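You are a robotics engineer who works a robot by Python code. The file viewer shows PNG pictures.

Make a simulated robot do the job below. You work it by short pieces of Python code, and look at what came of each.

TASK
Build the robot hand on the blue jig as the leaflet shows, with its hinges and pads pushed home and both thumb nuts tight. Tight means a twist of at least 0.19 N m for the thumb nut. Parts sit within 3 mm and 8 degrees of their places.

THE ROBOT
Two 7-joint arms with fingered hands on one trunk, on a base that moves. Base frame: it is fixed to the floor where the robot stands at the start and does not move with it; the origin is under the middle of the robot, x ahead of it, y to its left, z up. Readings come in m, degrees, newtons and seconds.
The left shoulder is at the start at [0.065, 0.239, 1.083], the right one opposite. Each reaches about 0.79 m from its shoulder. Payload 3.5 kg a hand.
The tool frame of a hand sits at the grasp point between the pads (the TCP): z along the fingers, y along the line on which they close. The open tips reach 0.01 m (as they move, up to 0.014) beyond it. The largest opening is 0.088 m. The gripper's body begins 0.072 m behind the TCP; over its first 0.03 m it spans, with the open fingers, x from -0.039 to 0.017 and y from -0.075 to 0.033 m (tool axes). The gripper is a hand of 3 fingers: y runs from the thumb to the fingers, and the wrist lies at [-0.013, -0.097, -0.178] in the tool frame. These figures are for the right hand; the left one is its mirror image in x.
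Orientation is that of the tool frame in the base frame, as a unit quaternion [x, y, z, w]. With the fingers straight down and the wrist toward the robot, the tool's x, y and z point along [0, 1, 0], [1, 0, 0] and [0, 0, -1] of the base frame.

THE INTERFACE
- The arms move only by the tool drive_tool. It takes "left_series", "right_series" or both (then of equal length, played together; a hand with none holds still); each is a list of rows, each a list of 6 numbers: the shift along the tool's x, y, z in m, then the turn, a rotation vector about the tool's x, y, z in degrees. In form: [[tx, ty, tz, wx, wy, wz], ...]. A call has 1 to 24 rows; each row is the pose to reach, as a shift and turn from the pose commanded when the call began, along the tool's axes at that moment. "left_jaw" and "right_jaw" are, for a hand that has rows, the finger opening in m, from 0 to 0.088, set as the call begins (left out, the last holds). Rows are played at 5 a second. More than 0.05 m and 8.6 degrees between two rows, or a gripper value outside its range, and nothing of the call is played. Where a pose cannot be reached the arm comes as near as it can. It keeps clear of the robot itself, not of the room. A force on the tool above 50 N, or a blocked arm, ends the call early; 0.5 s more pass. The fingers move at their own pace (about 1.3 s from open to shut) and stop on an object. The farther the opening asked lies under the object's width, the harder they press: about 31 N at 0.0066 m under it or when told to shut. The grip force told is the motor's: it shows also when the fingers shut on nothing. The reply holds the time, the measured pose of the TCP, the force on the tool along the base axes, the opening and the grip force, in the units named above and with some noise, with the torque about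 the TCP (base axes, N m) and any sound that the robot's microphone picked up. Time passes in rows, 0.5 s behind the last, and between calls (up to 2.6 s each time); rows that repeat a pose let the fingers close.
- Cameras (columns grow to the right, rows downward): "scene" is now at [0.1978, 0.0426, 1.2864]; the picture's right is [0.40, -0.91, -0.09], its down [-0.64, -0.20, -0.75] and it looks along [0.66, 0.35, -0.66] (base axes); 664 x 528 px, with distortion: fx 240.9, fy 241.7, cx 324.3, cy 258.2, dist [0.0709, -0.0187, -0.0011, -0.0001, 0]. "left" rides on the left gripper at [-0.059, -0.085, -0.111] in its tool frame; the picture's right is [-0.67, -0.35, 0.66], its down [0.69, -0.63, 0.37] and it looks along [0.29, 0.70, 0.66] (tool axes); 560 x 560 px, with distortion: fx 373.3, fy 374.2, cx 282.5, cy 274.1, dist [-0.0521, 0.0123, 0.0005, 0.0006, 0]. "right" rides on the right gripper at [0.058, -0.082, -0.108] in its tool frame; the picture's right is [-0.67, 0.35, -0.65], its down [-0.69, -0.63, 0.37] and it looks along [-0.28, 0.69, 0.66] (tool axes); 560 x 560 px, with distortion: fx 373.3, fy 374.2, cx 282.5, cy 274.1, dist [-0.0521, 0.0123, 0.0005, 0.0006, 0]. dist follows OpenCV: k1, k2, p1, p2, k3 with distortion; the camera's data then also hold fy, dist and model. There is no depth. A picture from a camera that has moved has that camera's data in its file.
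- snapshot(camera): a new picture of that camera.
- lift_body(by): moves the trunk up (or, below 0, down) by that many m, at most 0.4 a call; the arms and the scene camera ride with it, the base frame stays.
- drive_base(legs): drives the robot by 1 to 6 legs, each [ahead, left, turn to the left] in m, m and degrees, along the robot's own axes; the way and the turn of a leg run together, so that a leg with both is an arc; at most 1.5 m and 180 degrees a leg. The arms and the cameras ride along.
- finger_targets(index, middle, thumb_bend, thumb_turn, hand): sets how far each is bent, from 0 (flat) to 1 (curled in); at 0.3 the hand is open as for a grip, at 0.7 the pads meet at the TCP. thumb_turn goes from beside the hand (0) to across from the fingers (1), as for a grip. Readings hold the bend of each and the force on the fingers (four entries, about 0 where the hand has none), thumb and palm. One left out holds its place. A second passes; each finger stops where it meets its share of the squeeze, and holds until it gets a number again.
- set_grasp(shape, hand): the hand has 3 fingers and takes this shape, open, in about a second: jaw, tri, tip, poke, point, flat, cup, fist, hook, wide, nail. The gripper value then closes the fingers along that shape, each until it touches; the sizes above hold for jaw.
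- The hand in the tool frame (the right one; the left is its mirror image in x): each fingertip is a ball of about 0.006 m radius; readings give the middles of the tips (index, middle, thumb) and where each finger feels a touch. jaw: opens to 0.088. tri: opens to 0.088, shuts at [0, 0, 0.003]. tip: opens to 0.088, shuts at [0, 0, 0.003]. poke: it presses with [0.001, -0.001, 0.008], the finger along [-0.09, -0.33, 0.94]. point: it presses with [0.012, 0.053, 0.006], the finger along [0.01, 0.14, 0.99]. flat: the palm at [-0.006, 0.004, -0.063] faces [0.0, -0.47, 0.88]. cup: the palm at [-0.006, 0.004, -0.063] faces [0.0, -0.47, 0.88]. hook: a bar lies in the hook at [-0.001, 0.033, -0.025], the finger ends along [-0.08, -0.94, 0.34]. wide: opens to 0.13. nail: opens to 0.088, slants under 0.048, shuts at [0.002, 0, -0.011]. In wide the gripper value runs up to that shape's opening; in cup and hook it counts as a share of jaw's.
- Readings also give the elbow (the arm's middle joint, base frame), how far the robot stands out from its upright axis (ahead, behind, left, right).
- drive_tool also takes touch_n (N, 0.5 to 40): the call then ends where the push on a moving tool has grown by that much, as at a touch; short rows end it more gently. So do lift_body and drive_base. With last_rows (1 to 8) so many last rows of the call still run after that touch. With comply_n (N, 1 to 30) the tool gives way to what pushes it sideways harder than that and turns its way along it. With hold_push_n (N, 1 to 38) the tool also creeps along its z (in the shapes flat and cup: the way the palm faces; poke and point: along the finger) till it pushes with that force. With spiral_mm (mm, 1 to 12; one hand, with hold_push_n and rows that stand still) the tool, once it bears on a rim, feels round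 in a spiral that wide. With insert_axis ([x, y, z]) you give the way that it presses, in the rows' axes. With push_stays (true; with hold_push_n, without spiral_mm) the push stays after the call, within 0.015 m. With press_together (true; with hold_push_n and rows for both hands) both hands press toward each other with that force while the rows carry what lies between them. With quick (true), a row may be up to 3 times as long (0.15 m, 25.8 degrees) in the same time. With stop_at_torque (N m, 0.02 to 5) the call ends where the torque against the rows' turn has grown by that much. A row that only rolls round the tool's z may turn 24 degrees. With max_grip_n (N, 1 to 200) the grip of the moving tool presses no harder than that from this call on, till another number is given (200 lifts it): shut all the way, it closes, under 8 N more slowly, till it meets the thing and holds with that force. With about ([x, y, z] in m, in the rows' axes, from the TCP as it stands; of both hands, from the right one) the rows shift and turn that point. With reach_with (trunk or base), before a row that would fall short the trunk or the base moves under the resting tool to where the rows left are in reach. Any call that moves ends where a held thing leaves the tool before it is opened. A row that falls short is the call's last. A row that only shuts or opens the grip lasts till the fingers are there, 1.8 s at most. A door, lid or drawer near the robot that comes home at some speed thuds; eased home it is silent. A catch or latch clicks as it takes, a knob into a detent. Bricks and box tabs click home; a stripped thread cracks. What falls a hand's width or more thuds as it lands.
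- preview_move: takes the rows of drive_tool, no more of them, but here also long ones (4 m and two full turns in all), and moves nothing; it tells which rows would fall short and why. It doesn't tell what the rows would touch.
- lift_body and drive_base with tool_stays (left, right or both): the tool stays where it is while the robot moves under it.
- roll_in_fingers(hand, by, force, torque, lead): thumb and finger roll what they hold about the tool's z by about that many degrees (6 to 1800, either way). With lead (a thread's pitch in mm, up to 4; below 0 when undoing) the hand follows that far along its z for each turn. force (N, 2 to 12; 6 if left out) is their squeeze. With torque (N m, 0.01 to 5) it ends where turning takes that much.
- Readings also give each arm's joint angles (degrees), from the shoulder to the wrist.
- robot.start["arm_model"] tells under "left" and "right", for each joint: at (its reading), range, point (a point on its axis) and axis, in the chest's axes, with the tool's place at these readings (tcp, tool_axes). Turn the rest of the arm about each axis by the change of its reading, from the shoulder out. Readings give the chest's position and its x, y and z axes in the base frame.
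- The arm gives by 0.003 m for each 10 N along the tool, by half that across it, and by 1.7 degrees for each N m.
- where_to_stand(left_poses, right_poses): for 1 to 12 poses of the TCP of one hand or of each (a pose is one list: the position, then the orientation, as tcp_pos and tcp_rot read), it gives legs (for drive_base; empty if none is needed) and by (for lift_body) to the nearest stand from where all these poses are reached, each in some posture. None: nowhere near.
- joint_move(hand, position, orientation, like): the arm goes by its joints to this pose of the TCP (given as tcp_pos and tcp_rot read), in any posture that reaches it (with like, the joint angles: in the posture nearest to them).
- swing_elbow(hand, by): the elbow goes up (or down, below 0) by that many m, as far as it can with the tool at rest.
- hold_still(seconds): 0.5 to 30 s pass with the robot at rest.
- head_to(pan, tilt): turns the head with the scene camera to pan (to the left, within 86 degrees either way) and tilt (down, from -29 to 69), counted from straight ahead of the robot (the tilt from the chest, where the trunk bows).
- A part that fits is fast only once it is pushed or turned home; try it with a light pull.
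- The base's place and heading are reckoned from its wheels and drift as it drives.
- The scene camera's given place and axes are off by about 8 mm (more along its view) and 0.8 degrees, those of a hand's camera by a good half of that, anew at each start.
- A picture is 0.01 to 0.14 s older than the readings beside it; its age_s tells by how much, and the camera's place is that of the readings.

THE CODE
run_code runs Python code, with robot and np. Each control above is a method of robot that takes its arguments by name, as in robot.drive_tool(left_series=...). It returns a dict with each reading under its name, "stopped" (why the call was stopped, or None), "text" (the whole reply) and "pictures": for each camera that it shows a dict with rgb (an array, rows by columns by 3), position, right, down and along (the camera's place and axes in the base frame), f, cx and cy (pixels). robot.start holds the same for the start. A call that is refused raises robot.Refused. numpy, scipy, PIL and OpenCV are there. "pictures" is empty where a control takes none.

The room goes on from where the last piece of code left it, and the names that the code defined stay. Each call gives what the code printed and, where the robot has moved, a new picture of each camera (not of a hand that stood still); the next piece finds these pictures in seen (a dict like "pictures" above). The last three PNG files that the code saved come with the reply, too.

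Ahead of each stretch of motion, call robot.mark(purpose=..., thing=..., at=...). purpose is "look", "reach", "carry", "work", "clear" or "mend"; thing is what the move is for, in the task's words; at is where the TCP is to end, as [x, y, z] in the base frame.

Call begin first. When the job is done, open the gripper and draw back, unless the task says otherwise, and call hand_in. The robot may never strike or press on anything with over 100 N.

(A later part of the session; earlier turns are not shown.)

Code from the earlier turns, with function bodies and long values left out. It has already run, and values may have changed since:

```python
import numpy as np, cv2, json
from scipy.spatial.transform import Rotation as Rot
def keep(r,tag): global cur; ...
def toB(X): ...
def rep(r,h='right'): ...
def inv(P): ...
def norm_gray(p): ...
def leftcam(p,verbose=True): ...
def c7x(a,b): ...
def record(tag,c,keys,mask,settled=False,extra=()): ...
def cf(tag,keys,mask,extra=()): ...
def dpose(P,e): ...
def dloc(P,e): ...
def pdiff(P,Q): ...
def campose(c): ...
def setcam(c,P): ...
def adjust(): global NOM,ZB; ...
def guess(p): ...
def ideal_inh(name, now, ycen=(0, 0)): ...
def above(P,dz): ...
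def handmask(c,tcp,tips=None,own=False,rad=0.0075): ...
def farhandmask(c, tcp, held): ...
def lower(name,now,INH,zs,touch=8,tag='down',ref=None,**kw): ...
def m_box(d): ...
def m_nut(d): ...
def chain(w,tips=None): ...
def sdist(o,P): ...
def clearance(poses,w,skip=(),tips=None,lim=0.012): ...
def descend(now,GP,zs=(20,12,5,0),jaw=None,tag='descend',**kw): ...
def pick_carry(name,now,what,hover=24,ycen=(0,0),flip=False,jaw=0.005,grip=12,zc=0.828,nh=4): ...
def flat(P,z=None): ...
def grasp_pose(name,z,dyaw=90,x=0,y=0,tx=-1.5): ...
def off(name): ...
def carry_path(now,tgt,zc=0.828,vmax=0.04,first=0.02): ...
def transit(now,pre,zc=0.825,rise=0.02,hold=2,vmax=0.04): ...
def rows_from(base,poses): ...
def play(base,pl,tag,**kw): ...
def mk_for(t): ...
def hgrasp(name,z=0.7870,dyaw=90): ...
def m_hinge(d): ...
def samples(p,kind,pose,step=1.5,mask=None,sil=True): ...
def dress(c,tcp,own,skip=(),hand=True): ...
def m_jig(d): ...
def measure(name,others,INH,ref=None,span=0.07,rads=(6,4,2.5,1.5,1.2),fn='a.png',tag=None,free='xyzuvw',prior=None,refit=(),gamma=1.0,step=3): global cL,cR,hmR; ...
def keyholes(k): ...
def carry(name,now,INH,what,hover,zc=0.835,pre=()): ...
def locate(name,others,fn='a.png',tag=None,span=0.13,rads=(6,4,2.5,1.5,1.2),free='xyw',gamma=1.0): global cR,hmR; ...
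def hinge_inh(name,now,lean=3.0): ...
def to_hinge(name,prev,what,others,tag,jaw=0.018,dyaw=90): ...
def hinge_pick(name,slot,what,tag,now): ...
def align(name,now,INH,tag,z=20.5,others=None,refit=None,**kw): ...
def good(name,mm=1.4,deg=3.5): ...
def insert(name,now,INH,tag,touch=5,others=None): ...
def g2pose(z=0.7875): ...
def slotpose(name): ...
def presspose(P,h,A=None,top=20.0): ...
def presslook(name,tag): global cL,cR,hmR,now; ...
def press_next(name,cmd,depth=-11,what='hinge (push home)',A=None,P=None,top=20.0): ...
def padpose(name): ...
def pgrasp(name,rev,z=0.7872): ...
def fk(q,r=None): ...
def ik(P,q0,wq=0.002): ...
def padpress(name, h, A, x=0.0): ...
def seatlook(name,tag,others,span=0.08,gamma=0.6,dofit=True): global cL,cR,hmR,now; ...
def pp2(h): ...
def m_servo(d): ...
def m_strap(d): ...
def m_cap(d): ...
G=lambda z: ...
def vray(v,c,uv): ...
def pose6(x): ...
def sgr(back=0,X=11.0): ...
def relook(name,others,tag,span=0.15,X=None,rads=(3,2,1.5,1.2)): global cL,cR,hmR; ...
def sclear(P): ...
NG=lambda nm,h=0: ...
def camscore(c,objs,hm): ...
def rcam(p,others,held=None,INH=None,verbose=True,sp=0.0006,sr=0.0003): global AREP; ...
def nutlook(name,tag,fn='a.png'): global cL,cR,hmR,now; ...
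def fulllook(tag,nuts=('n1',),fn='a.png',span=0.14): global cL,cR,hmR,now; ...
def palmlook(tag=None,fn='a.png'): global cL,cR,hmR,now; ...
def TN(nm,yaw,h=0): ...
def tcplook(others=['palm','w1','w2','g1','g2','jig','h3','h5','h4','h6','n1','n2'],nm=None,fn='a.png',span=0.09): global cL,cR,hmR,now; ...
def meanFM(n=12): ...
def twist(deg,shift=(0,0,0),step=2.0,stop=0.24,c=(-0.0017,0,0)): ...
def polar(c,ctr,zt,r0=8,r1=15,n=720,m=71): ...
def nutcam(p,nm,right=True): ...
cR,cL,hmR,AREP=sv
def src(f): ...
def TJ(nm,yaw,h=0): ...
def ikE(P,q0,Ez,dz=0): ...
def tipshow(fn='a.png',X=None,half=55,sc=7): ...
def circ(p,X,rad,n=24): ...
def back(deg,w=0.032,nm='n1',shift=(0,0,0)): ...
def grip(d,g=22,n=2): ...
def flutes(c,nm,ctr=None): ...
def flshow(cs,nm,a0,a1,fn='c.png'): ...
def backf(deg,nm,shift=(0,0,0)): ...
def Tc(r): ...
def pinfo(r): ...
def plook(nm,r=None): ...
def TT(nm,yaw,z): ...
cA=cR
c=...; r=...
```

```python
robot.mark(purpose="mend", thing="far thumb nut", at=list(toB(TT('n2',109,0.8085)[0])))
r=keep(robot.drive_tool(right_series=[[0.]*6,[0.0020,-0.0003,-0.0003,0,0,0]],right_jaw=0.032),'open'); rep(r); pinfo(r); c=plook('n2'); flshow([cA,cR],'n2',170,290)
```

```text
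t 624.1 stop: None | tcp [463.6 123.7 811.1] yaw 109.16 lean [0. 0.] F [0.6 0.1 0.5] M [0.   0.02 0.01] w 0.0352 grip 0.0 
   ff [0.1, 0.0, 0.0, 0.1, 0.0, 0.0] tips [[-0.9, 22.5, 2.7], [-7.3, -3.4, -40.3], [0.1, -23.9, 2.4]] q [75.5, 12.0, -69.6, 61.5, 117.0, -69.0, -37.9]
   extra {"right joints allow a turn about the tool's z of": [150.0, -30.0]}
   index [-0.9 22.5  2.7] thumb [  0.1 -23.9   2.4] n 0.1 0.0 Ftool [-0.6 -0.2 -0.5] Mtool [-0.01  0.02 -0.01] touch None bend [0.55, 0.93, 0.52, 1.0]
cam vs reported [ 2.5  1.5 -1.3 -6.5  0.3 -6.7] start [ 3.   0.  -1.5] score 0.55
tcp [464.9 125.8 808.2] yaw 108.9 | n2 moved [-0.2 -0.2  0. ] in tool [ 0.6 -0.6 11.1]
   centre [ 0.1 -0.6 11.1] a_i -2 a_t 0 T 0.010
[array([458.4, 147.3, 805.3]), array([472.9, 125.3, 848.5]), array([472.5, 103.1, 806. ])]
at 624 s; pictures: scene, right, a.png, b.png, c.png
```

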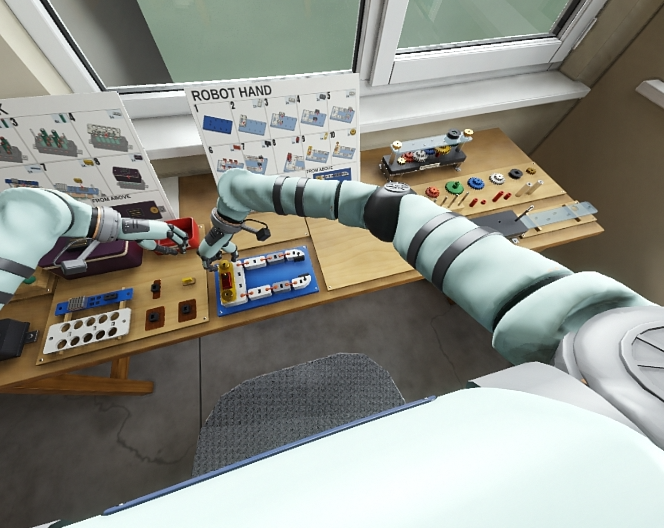

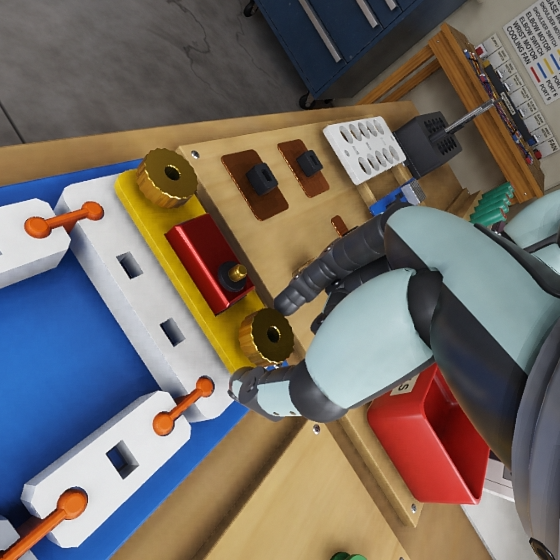

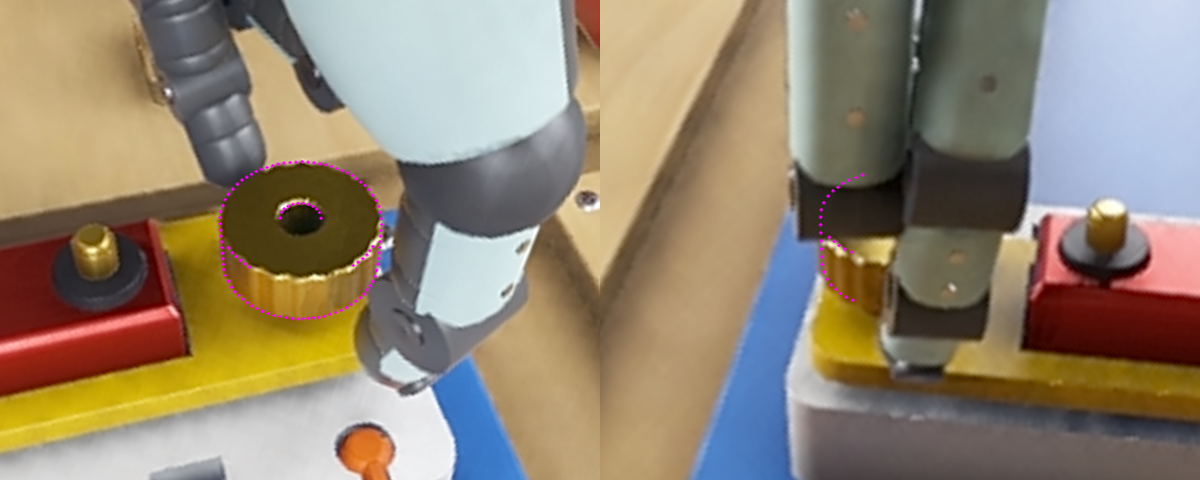

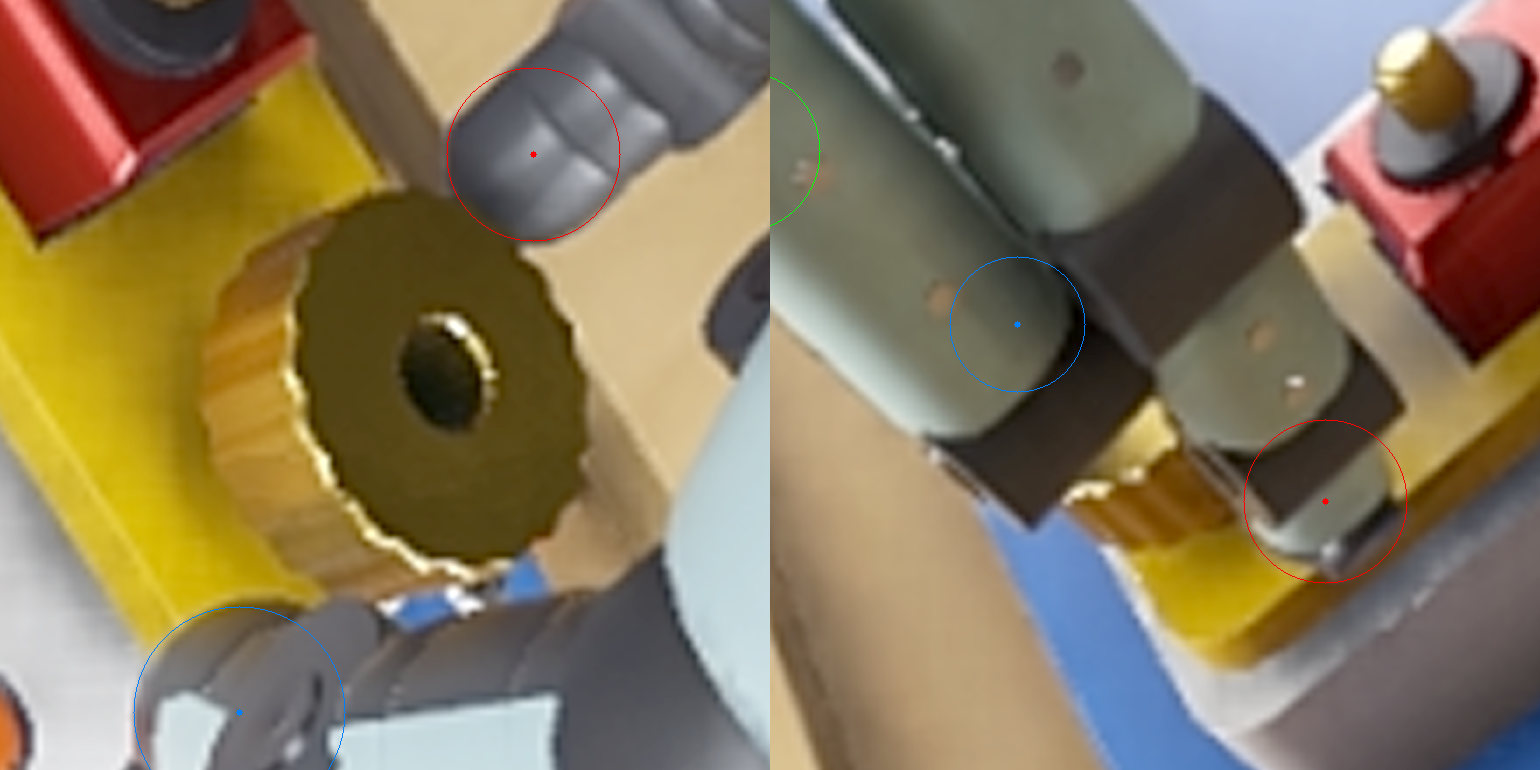

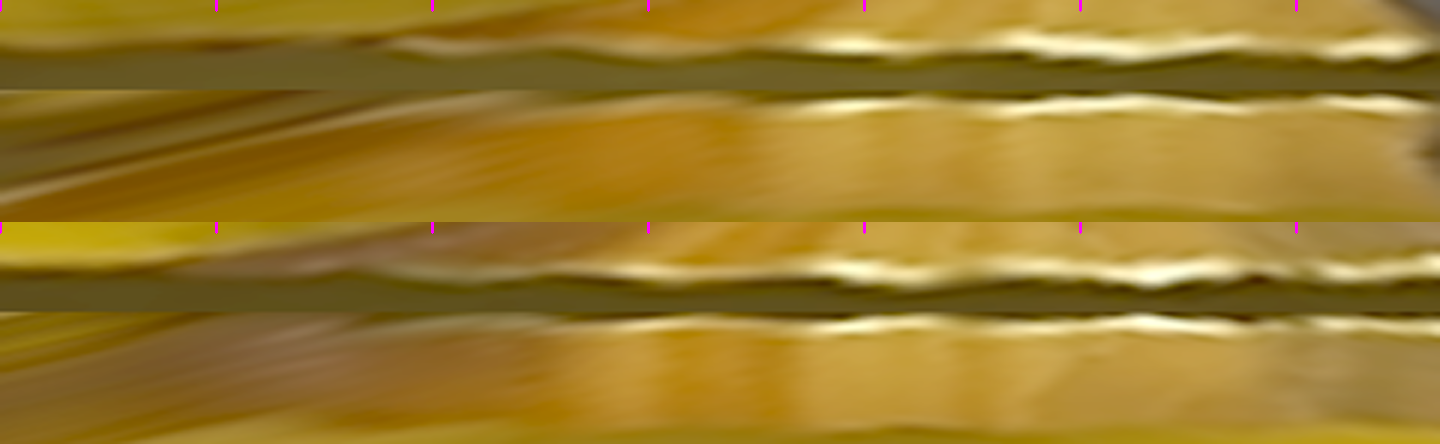

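```python
def qtwist(angles,c,stop=0.24,shift=(0,0,0)):
    c=np.array([c[0],c[1],0])*1e-3; rows=[]
    for a in angles:
        Rz=Rot.from_euler('z',a,degrees=True).as_matrix(); rows.append([float(v) for v in np.r_[c-Rz@c+np.array(shift)*1e-3*a/angles[-1],0,0,a]])
    r=keep(robot.drive_tool(right_series=rows,stop_at_torque=stop),'twist'); rep(r); pinfo(r)
    s=[l for l in r['text'].split('\n') if 'sound' in l or 'crack' in l or 'longer' in l]
    if s: print(s)
    return r
robot.mark(purpose="work", thing="far thumb nut", at=list(toB(TT('n2',77,0.8085)[0])))
r=keep(robot.drive_tool(right_series=[[0.]*6]*4,right_jaw=0.0,max_grip_n=26),'pinch'); rep(r); pinfo(r); c=plook('n2'); cA=cR
if r['right_finger forces'][0]>18 and -2.5<c[0]<2:
    r=qtwist([8,20,32],(0,0)); c=plook('n2'); flshow([cA,cR],'n2',150,270)
```

```text
t 626.2 stop: None | tcp [464.1 124.7 809.5] yaw 109.05 lean [-0.01  0.11] F [5.1 3.3 1.1] M [ 0.06  0.03 -0.05] w 0.0166 grip 25.5 
   ff [22.3, 0.0, 0.1, 0.0, 20.9, 0.0] tips [[-0.3, 13.7, 2.9], [-6.9, -3.3, -46.8], [-2.8, -13.3, 0.2]] q [75.5, 12.1, -69.5, 61.5, 117.0, -69.0, -38.0]
   extra {'left_mean force': [-0.12, 0.03, -0.03], 'right_mean force': [1.59, 2.04, 0.08], 'right_touch': [[0.0008, 0.0116, 0.0035], None, [-0.0004, -0.0101, 0.0008]], "right joints allow a turn about the tool's z of": [150.0, -30.0]}
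   index [-0.3 13.7  2.9] thumb [ -2.8 -13.3   0.2] n 22.3 20.9 Ftool [-5.9  1.5 -1.1] Mtool [-0.06  0.01  0.05] touch [[0.0008, 0.0116, 0.0035], None, [-0.0004, -0.0101, 0.0008]] bend [0.63, 0.99, 0.61, 1.0]
cam vs reported [ 0.4  0.9 -0.4 -6.7 -3.5 -5.7] start [ 1.   0.  -1.5] score 0.59
tcp [466.6 126.3 809. ] yaw 108.8 | n2 moved [-0.1 -0.1  0. ] in tool [ 2.3 -0.6 11.9]
   centre [ 1.8 -0.6 11.9] a_i -8 a_t -20 T -0.051
[array([462.5, 139.4, 806. ]), array([474.1, 125.7, 855.8]), array([473.6, 114.6, 808.9])]
t 627.3 stop: None | tcp [464.2 124.5 809.4] yaw 77.23 lean [-0.22  0.05] F [6.9 5.4 0.4] M [0.11 0.05 0.16] w 0.0151 grip 26.4 
   ff [25.8, 0.0, 0.1, 0.1, 23.2, 0.0] tips [[0.5, 13.8, 3.5], [-7.3, -2.1, -47.8], [-7.9, -11.3, -0.2]] q [77.1, 19.8, -78.9, 79.9, 85.5, -48.9, 11.5]
   extra {'right_touch': [[0.0006, 0.0098, 0.0021], None, [-0.0047, -0.0097, -0.0001]], "right joints allow a turn about the tool's z of": [120.0, -60.0]}
   index [ 0.5 13.8  3.5] thumb [ -7.9 -11.3  -0.2] n 25.8 23.2 Ftool [-5.5  6.8 -0.4] Mtool [-0.1   0.07 -0.16] touch [[0.0006, 0.0098, 0.0021], None, [-0.0047, -0.0097, -0.0001]] bend [0.64, 1.0, 0.61, 1.0]
cam vs reported [ 3.6  0.4  0.4 -5.5  9.5 -0.7] start [ 3.   0.  -1.5] score 0.60
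tcp [467.1 126.6 808.3] yaw 77.2 | n2 moved [-0.  -0.2  0. ] in tool [ 1.7 -2.1 11.2]
   centre [ 1.2 -2.1 11.2] a_i -3 a_t -45 T 0.157
[array([469.6, 140.2, 804.7]), array([474.3, 123.2, 856. ]), array([472.3, 113.9, 808.5])]
at 627 s; pictures: scene, right, a.png, b.png, c.png
```

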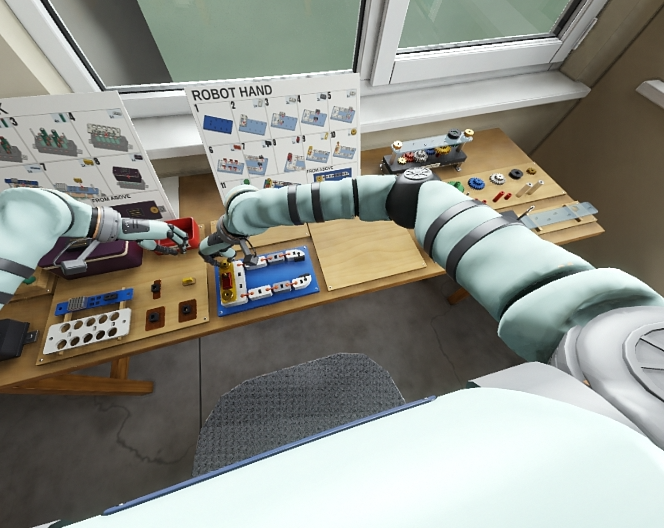

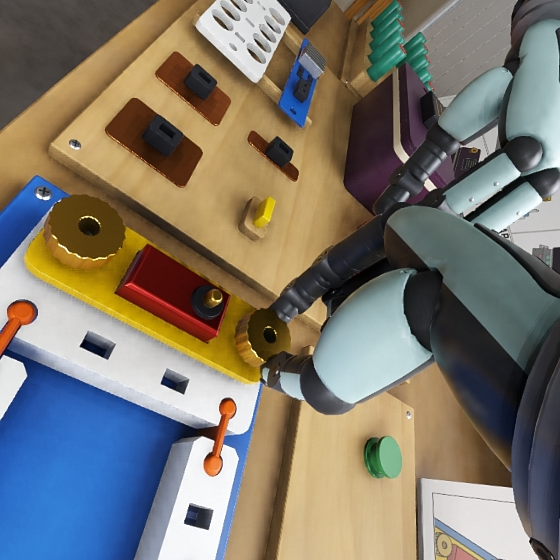

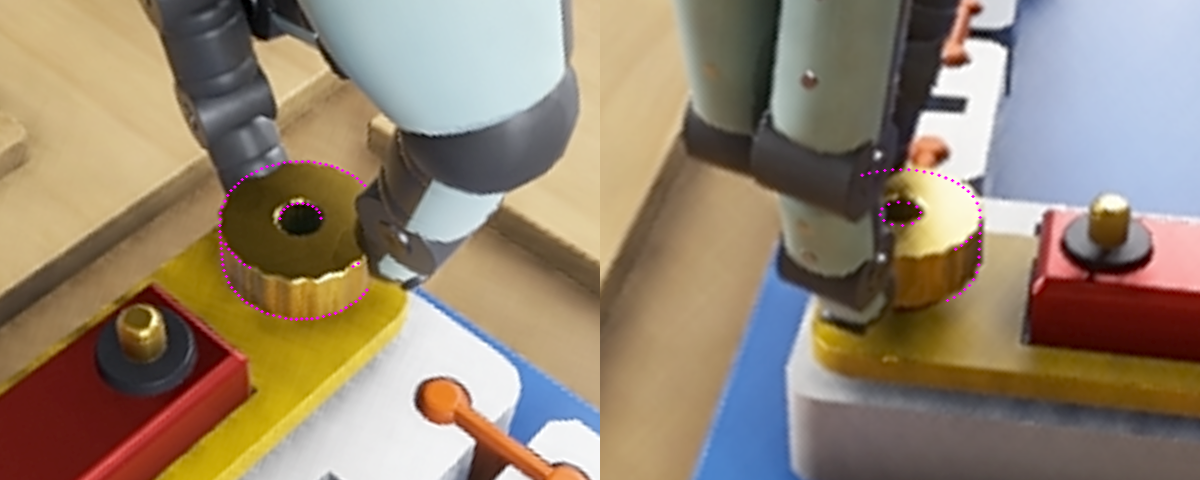

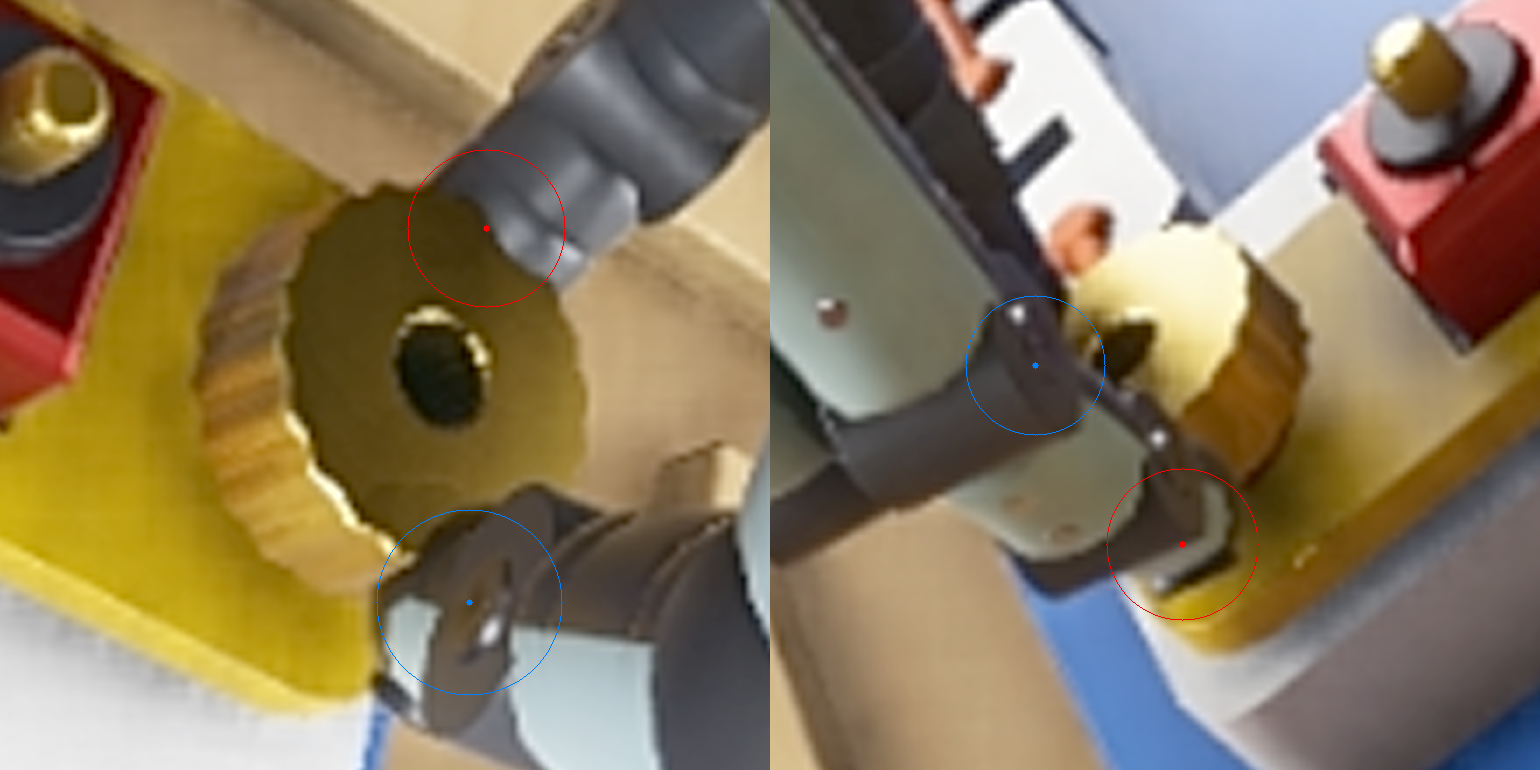

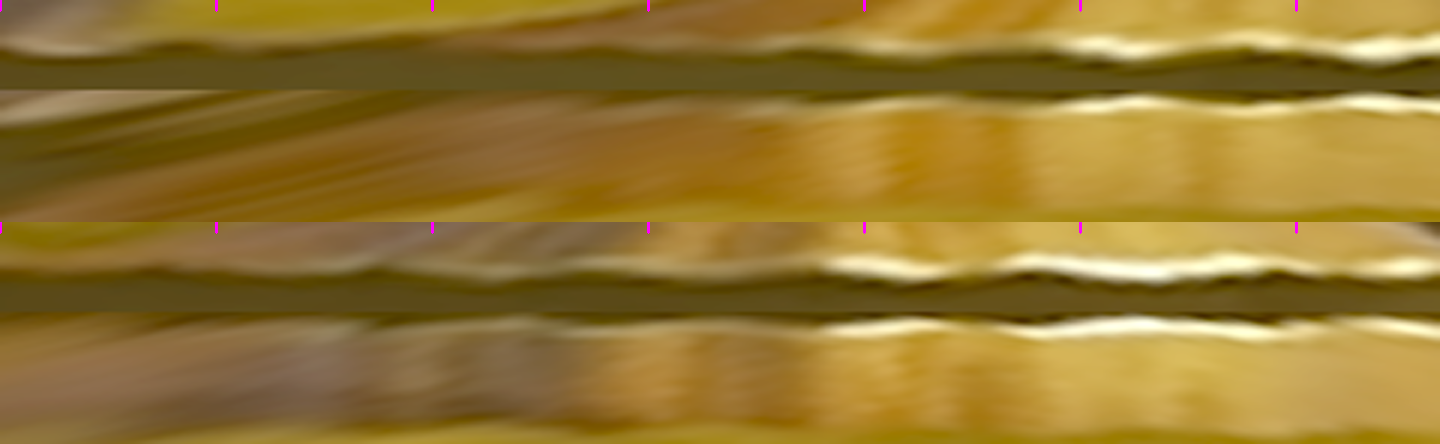

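```python
robot.mark(purpose="mend", thing="far thumb nut", at=list(toB(TT('n2',115,0.8085)[0])))
r=back(38,w=0.032,nm='n2',shift=(0.5,0,0)); pinfo(r); c=plook('n2'); flshow([cA,cR],'n2',170,290)
```

```text
t 630.0 stop: None | tcp [461.7 124.3 810.8] yaw 115.17 lean [-0.13  0.1 ] F [ 0.4 -0.2 -0.8] M [ 0.02 -0.01 -0.01] w 0.0333 grip 0.1 
   ff [0.0, 0.1, 0.0, 0.1, 0.0, 0.0] tips [[0.5, 22.0, 3.9], [-6.8, -3.8, -40.4], [-0.1, -23.3, 2.1]] q [76.1, 10.2, -68.9, 57.6, 121.3, -73.7, -44.2]
   extra {"right joints allow a turn about the tool's z of": [160.0, -20.0]}
cam vs reported [ 2.2  1.5  0.2 -8.9  4.1 -8.2] start [2.  0.  0.5] score 0.48
tcp [463.9 125.9 809. ] yaw 114.6 | n2 moved [-0.3  0.   0. ] in tool [-0.3 -1.  11.9]
   index [ 0.5 22.   3.9] thumb [ -0.1 -23.3   2.1] n 0.0 0.0 Ftool [-0.3 -0.3  0.8] Mtool [-0.01 -0.02  0.01] touch None bend [0.55, 0.93, 0.54, 1.0]
cam vs reported [ 2.2  1.5  0.2 -9.   4.1 -8.3] start [2.  0.  0.5] score 0.48
tcp [463.9 125.9 809. ] yaw 114.6 | n2 moved [-0.3  0.   0. ] in tool [-0.3 -1.  11.9]
   centre [-0.8 -1.  11.9] a_i 3 a_t 2 T -0.010
[array([454.2, 145.7, 805. ]), array([471.8, 125.5, 849.4]), array([473.7, 104.8, 807. ])]
at 630 s; pictures: scene, right, a.png, b.png, c.png
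```

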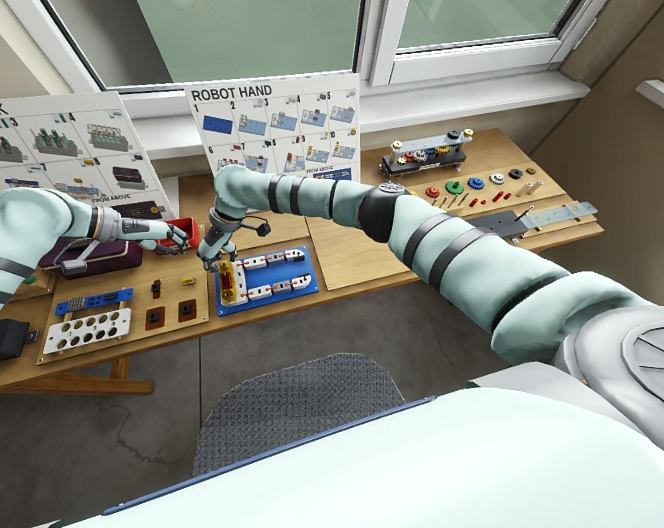

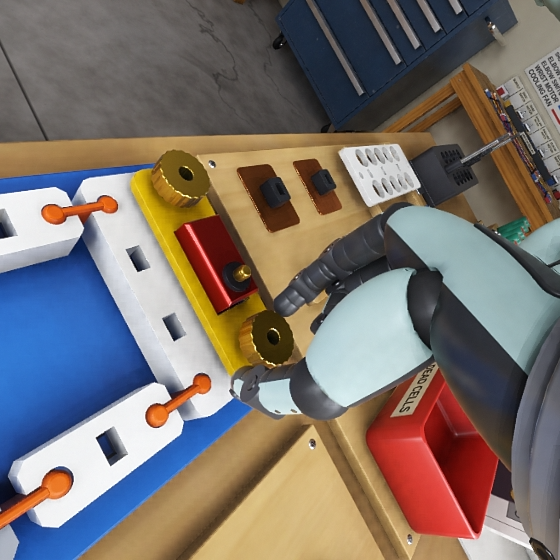

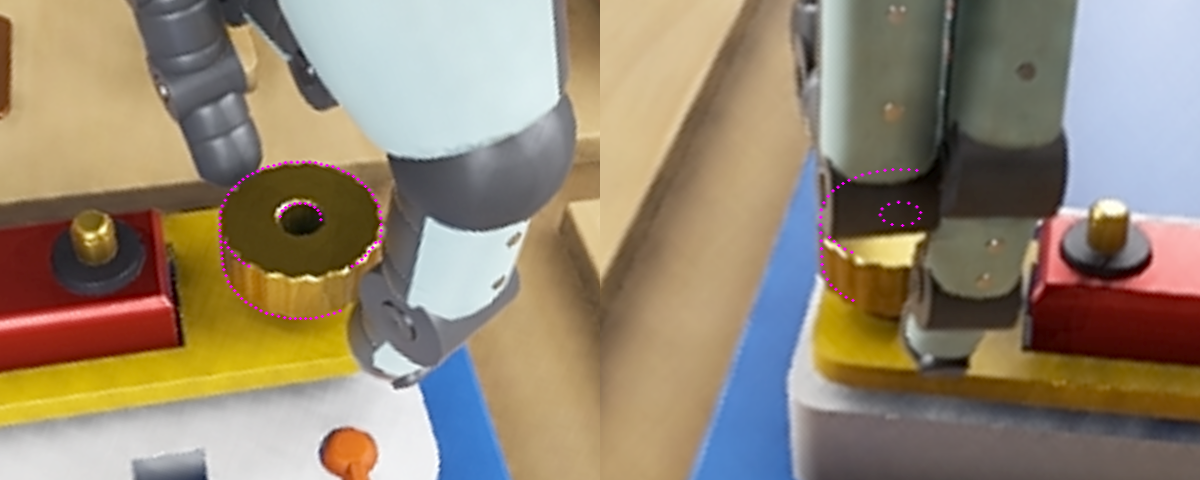

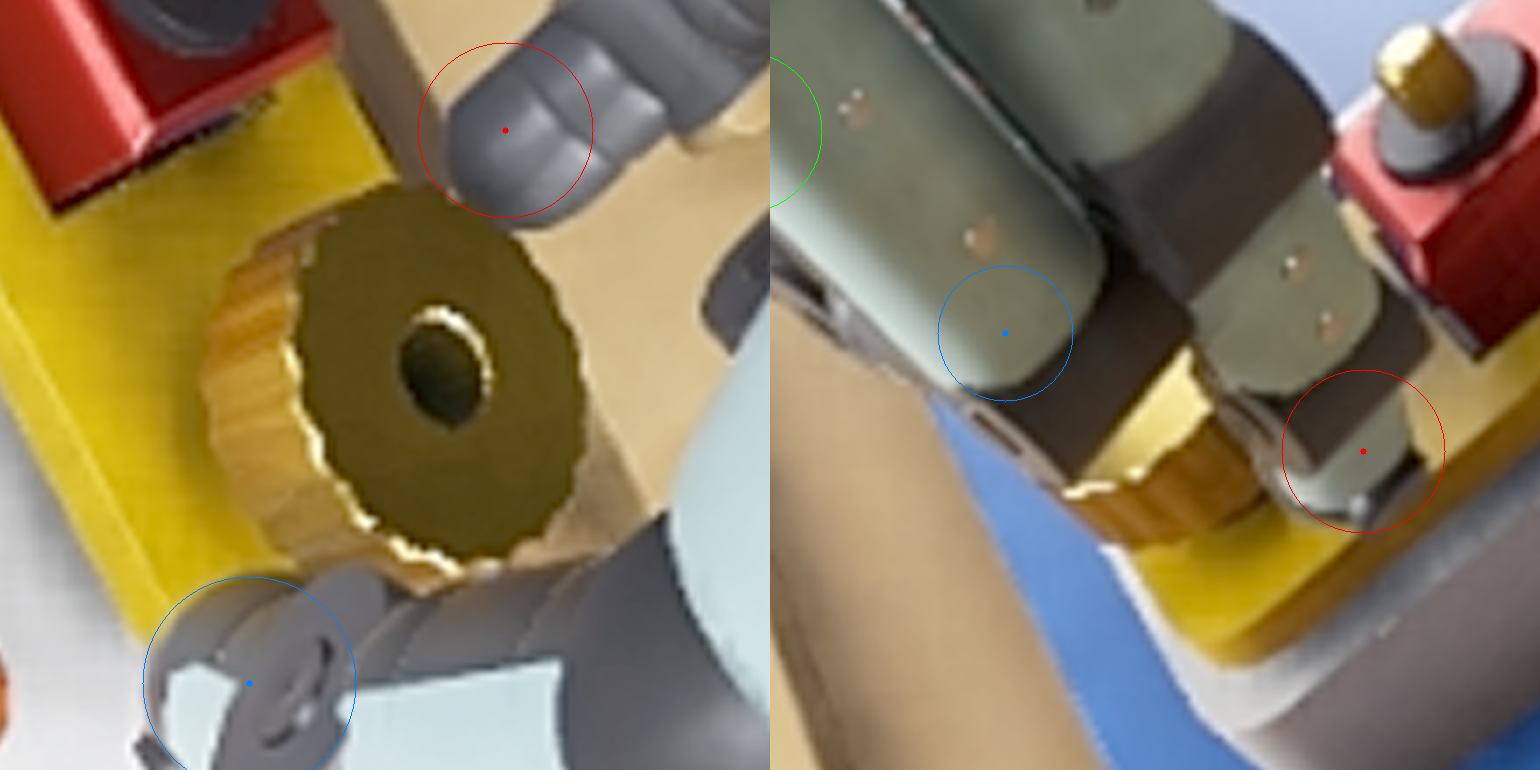

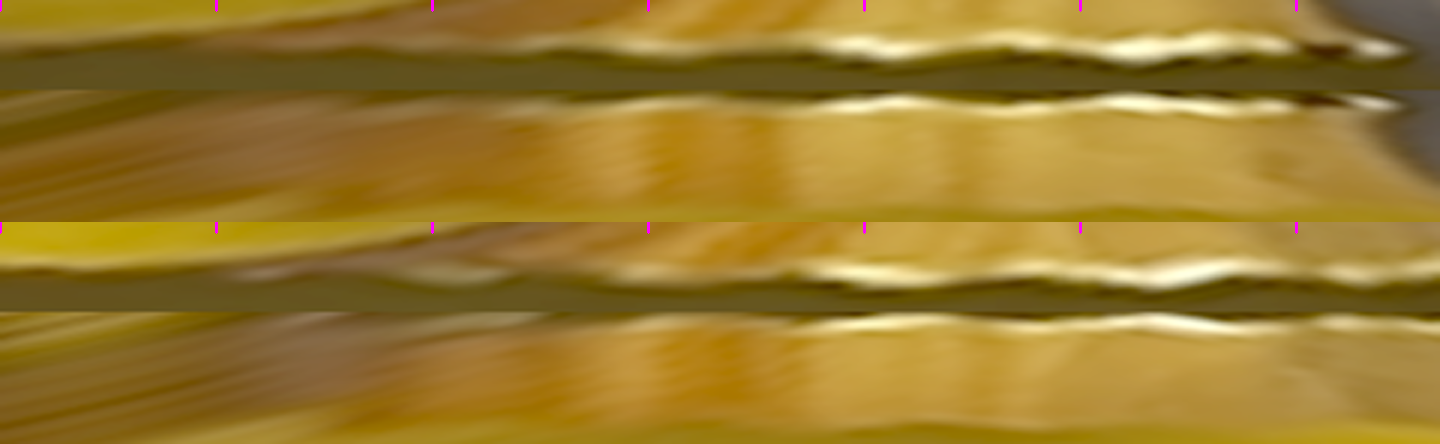

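```python
def ptwist(angles,c,D,stop=0.24):
    c=np.array([c[0],c[1],0])*1e-3; D=np.array([D[0],D[1],0])*1e-3; rows=[]
    for a in angles:
        Rz=Rot.from_euler('z',a,degrees=True).as_matrix(); rows.append([float(v) for v in np.r_[c-Rz@(c+D*a/angles[-1]),0,0,a]])
    r=keep(robot.drive_tool(right_series=rows,stop_at_torque=stop),'twist'); rep(r); pinfo(r)
    s=[l for l in r['text'].split('\n') if 'sound' in l or 'crack' in l or 'longer' in l]
    if s: print(s)
    return r
robot.mark(purpose="work", thing="far thumb nut", at=list(toB(TT('n2',85,0.8085)[0])))
r=keep(robot.drive_tool(right_series=[[0.]*6]*3,right_jaw=0.0,max_grip_n=25),'pinch'); rep(r); F,M=pinfo(r); c=plook('n2'); cA=cR
if r['right_finger forces'][0]>17 and -2.6<c[0]<1.2:
    r=ptwist([7,18,30],c,(-4.0-0.3*F[0]*(-1),0.3),stop=0.24); c=plook('n2'); flshow([cA,cR],'n2',150,270)
```

```text
t 631.6 stop: None | tcp [461.9 123.4 810.1] yaw 115.17 lean [0.11 0.01] F [-1.2 -1.3  0. ] M [-0.01  0.01  0.09] w 0.0167 grip 24.7 
   ff [23.3, 0.0, 0.1, 0.1, 23.9, 0.0] tips [[-0.1, 13.7, 2.3], [-7.1, -2.9, -46.2], [-2.2, -15.2, 1.7]] q [76.1, 10.2, -69.0, 57.7, 121.2, -73.7, -44.3]
   extra {'left_mean force': [0.04, 0.11, -0.16], 'right_mean force': [-0.07, -0.01, -0.03], 'right_touch': [[-0.0017, 0.0109, 0.0026], None, [-0.0005, -0.0117, 0.0021]], "right joints allow a turn about the tool's z of": [160.0, -20.0]}
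   index [-0.1 13.7  2.3] thumb [ -2.2 -15.2   1.7] n 23.3 23.9 Ftool [ 1.6 -0.6 -0. ] Mtool [ 0.    0.01 -0.09] touch [[-0.0017, 0.0109, 0.0026], None, [-0.0005, -0.0117, 0.0021]] bend [0.63, 0.98, 0.61, 1.0]
cam vs reported [ 0.1  0.8  1.  -0.2 -9.9 -0.1] start [2.  1.  0.5] score 0.57
tcp [463.1 124.7 809.2] yaw 115.2 | n2 moved [-0.  -0.1  0. ] in tool [-1.5 -0.4 12.1]
   centre [-2.  -0.4 12.1] a_i 8 a_t -1 T 0.092
[array([457.4, 137.1, 806.8]), array([470.1, 125.2, 855.5]), array([471.6, 111.8, 807.6])]
t 632.7 stop: None | tcp [454.9 128.5 810.8] yaw 84.91 lean [-0.34  0.05] F [-7.4  6.   0.1] M [-0.04  0.03  0.  ] w 0.0136 grip 24.5 
   ff [21.7, 0.0, 0.0, 0.1, 0.1, 0.0] tips [[2.3, 1.4, -0.9], [-6.4, -1.4, -48.9], [6.8, 2.1, -3.5]] q [77.9, 18.7, -79.4, 77.2, 94.9, -48.9, -1.9]
   extra {'right_touch': [[0.0012, 0.0007, 0.0005], None, None], "right joints allow a turn about the tool's z of": [130.0, -60.0]}
   index [ 2.3  1.4 -0.9] thumb [ 6.8  2.1 -3.5] n 21.7 0.1 Ftool [ 7.9  5.3 -0.1] Mtool [0.05 0.03 0.  ] touch [[0.0012, 0.0007, 0.0005], None, None] bend [0.73, 1.0, 0.65, 0.99]
cam vs reported [  1.1   7.9   0.9 -55.2  -3.3  -8.1] start [ 2.   0.  -1.5] score 0.43
tcp [456.2 132.2 806.6] yaw 84.5 | n2 moved [ 0.7 -0.7  0. ] in tool [-10.   -6.5   9.9]
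   centre [-10.5  -6.5   9.9] a_i 58 a_t 116 T -0.005
[array([454.1, 133.9, 807.4]), array([462.5, 132.8, 855.6]), array([449.7, 135.1, 810. ])]
at 633 s; pictures: scene, right, a.png, b.png, c.png
```

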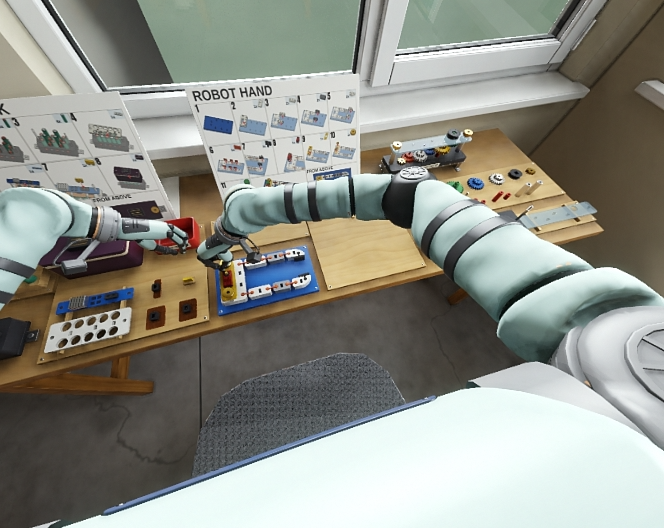

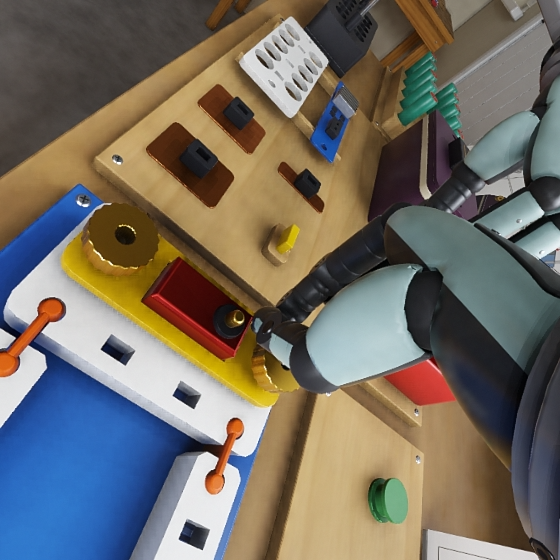

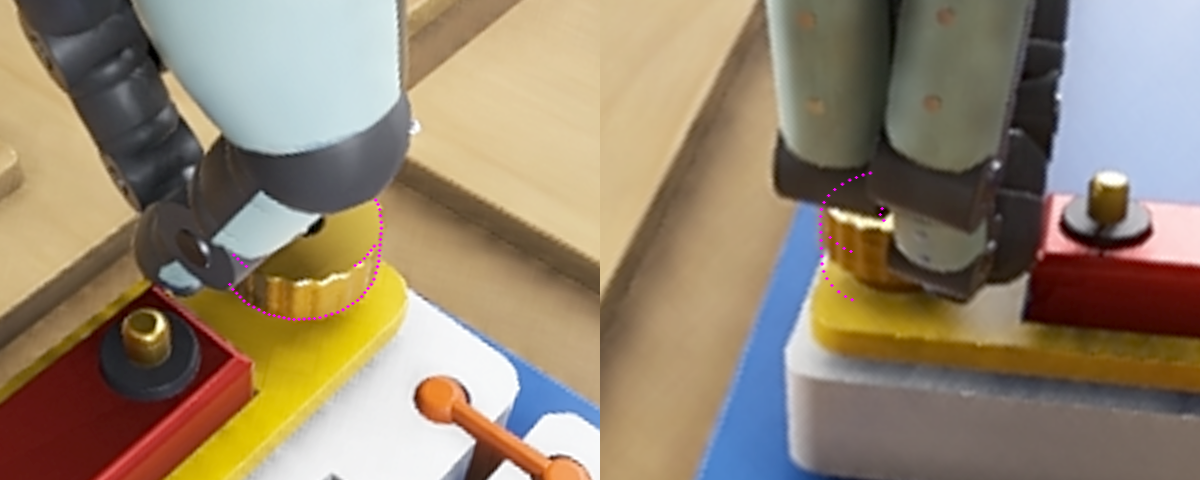

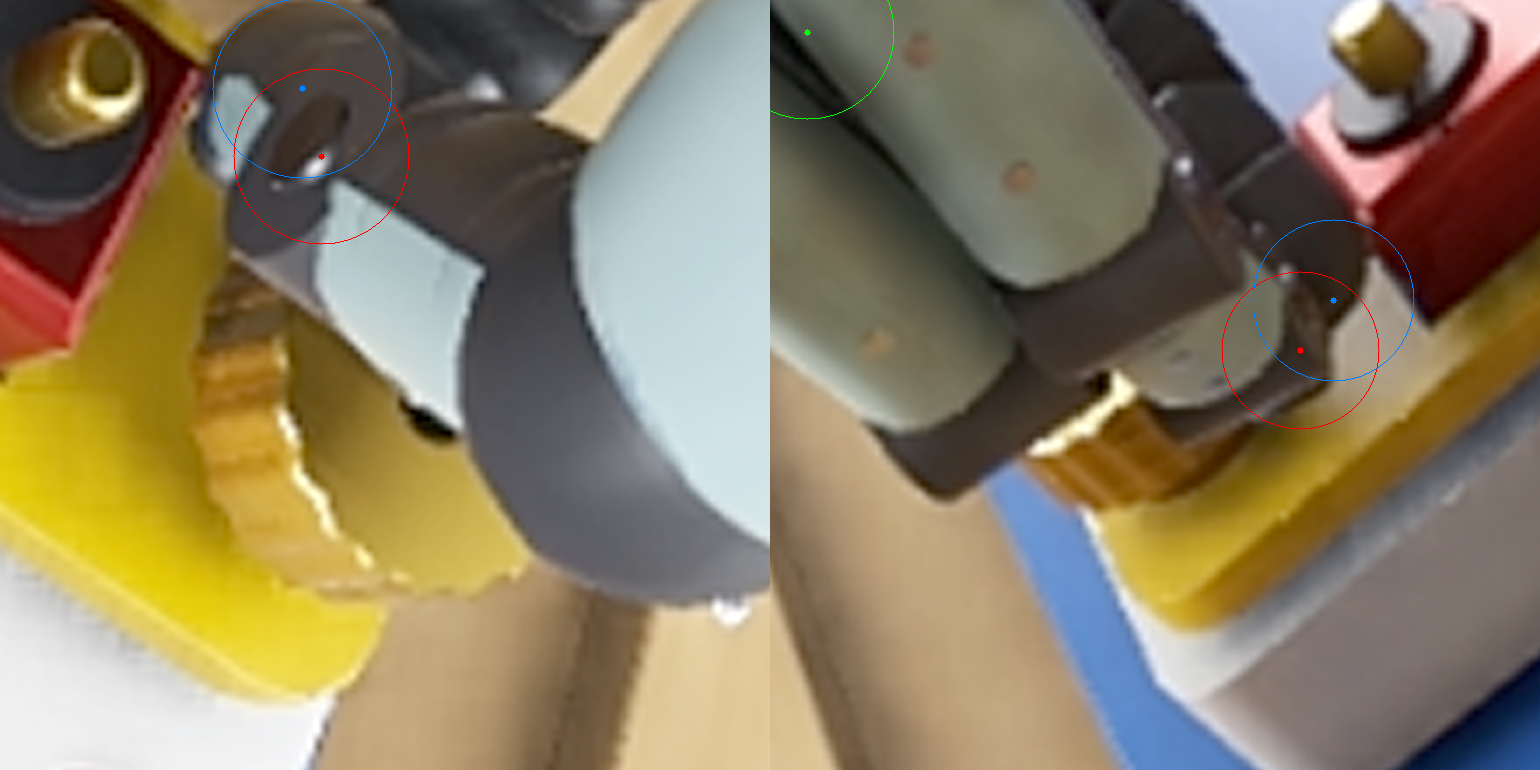

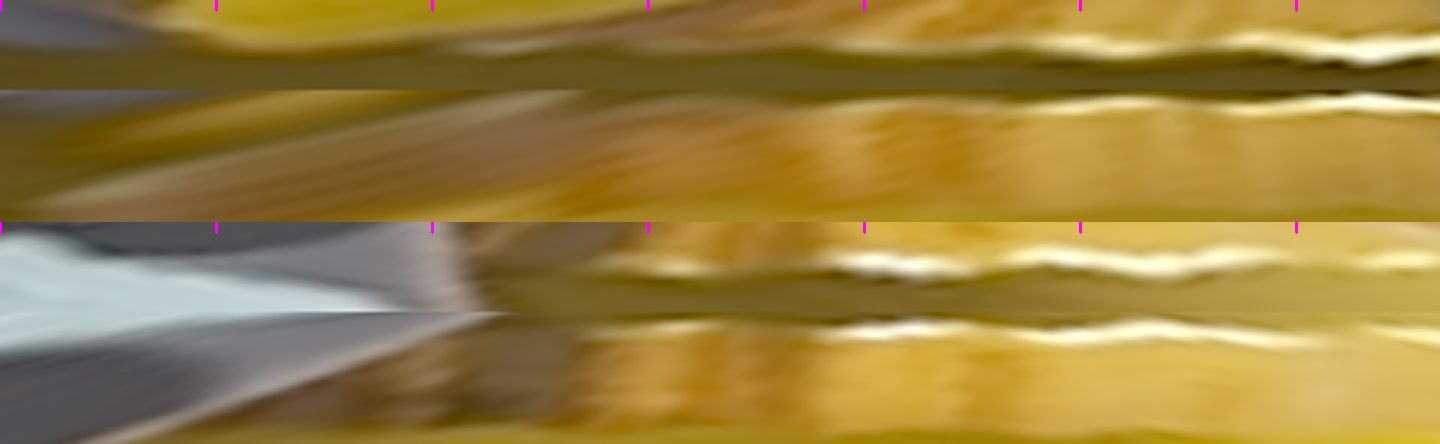

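```python
robot.mark(purpose="mend", thing="far thumb nut", at=list(toB(TT('n2',85,0.8085)[0])))
r=keep(robot.finger_targets(index=0.56,hand='right'),'index off'); rep(r); pinfo(r)
o=palmlook()
```

```text
t 633.9 stop: None | tcp [459.5 125.2 809.7] yaw 84.91 lean [-0.21  0.15] F [ 0.4 -0.6  0.2] M [ 0.02 -0.04  0.02] w 0.0004 grip 0.0 
   ff [0.0, 0.0, 0.1, 0.1, 0.0, 0.1] tips [[4.8, 21.2, 2.7], [-7.3, -0.9, -48.9], [5.4, 15.0, -9.8]] q [77.9, 19.0, -79.3, 77.2, 94.9, -49.1, -2.2]
   extra {'left_mean force': [0.07, -0.05, -0.02], 'right_mean force': [-3.57, 1.55, 0.14]}
   index [ 4.8 21.2  2.7] thumb [ 5.4 15.  -9.8] n 0.0 0.0 Ftool [-0.4 -0.6 -0.2] Mtool [-0.03 -0.03 -0.02] touch None bend [0.56, 1.0, 0.84, 1.0]
cam vs reported [ 1.7  0.5 -0.8 -0.4 -0.7 -1.1] start [1.  0.  0.5] score 0.71
left cam shift [-0.09  1.15  0.11 -1.12  1.74 -0.78] n 97 med 0.08
tcp [460.85 127.02 808.24] yaw 175.02 lean(x,y) [ 0.   -0.11]
palm [425.84  98.14 771.92] yaw -89.26 lean(x,y) [-0.02 -0.27] sd [0.02 0.02 0.03 0.04 0.04 0.02] [(603, 0.13), (421, 0.2)]
palm corners dz [np.float64(0.42), np.float64(0.38), np.float64(0.68), np.float64(0.64)] [0.   0.4  0.44] yaw -0.10 lean(x,y) [ 0.27 -0.02]
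at 634 s; pictures: scene, right, a.png
```

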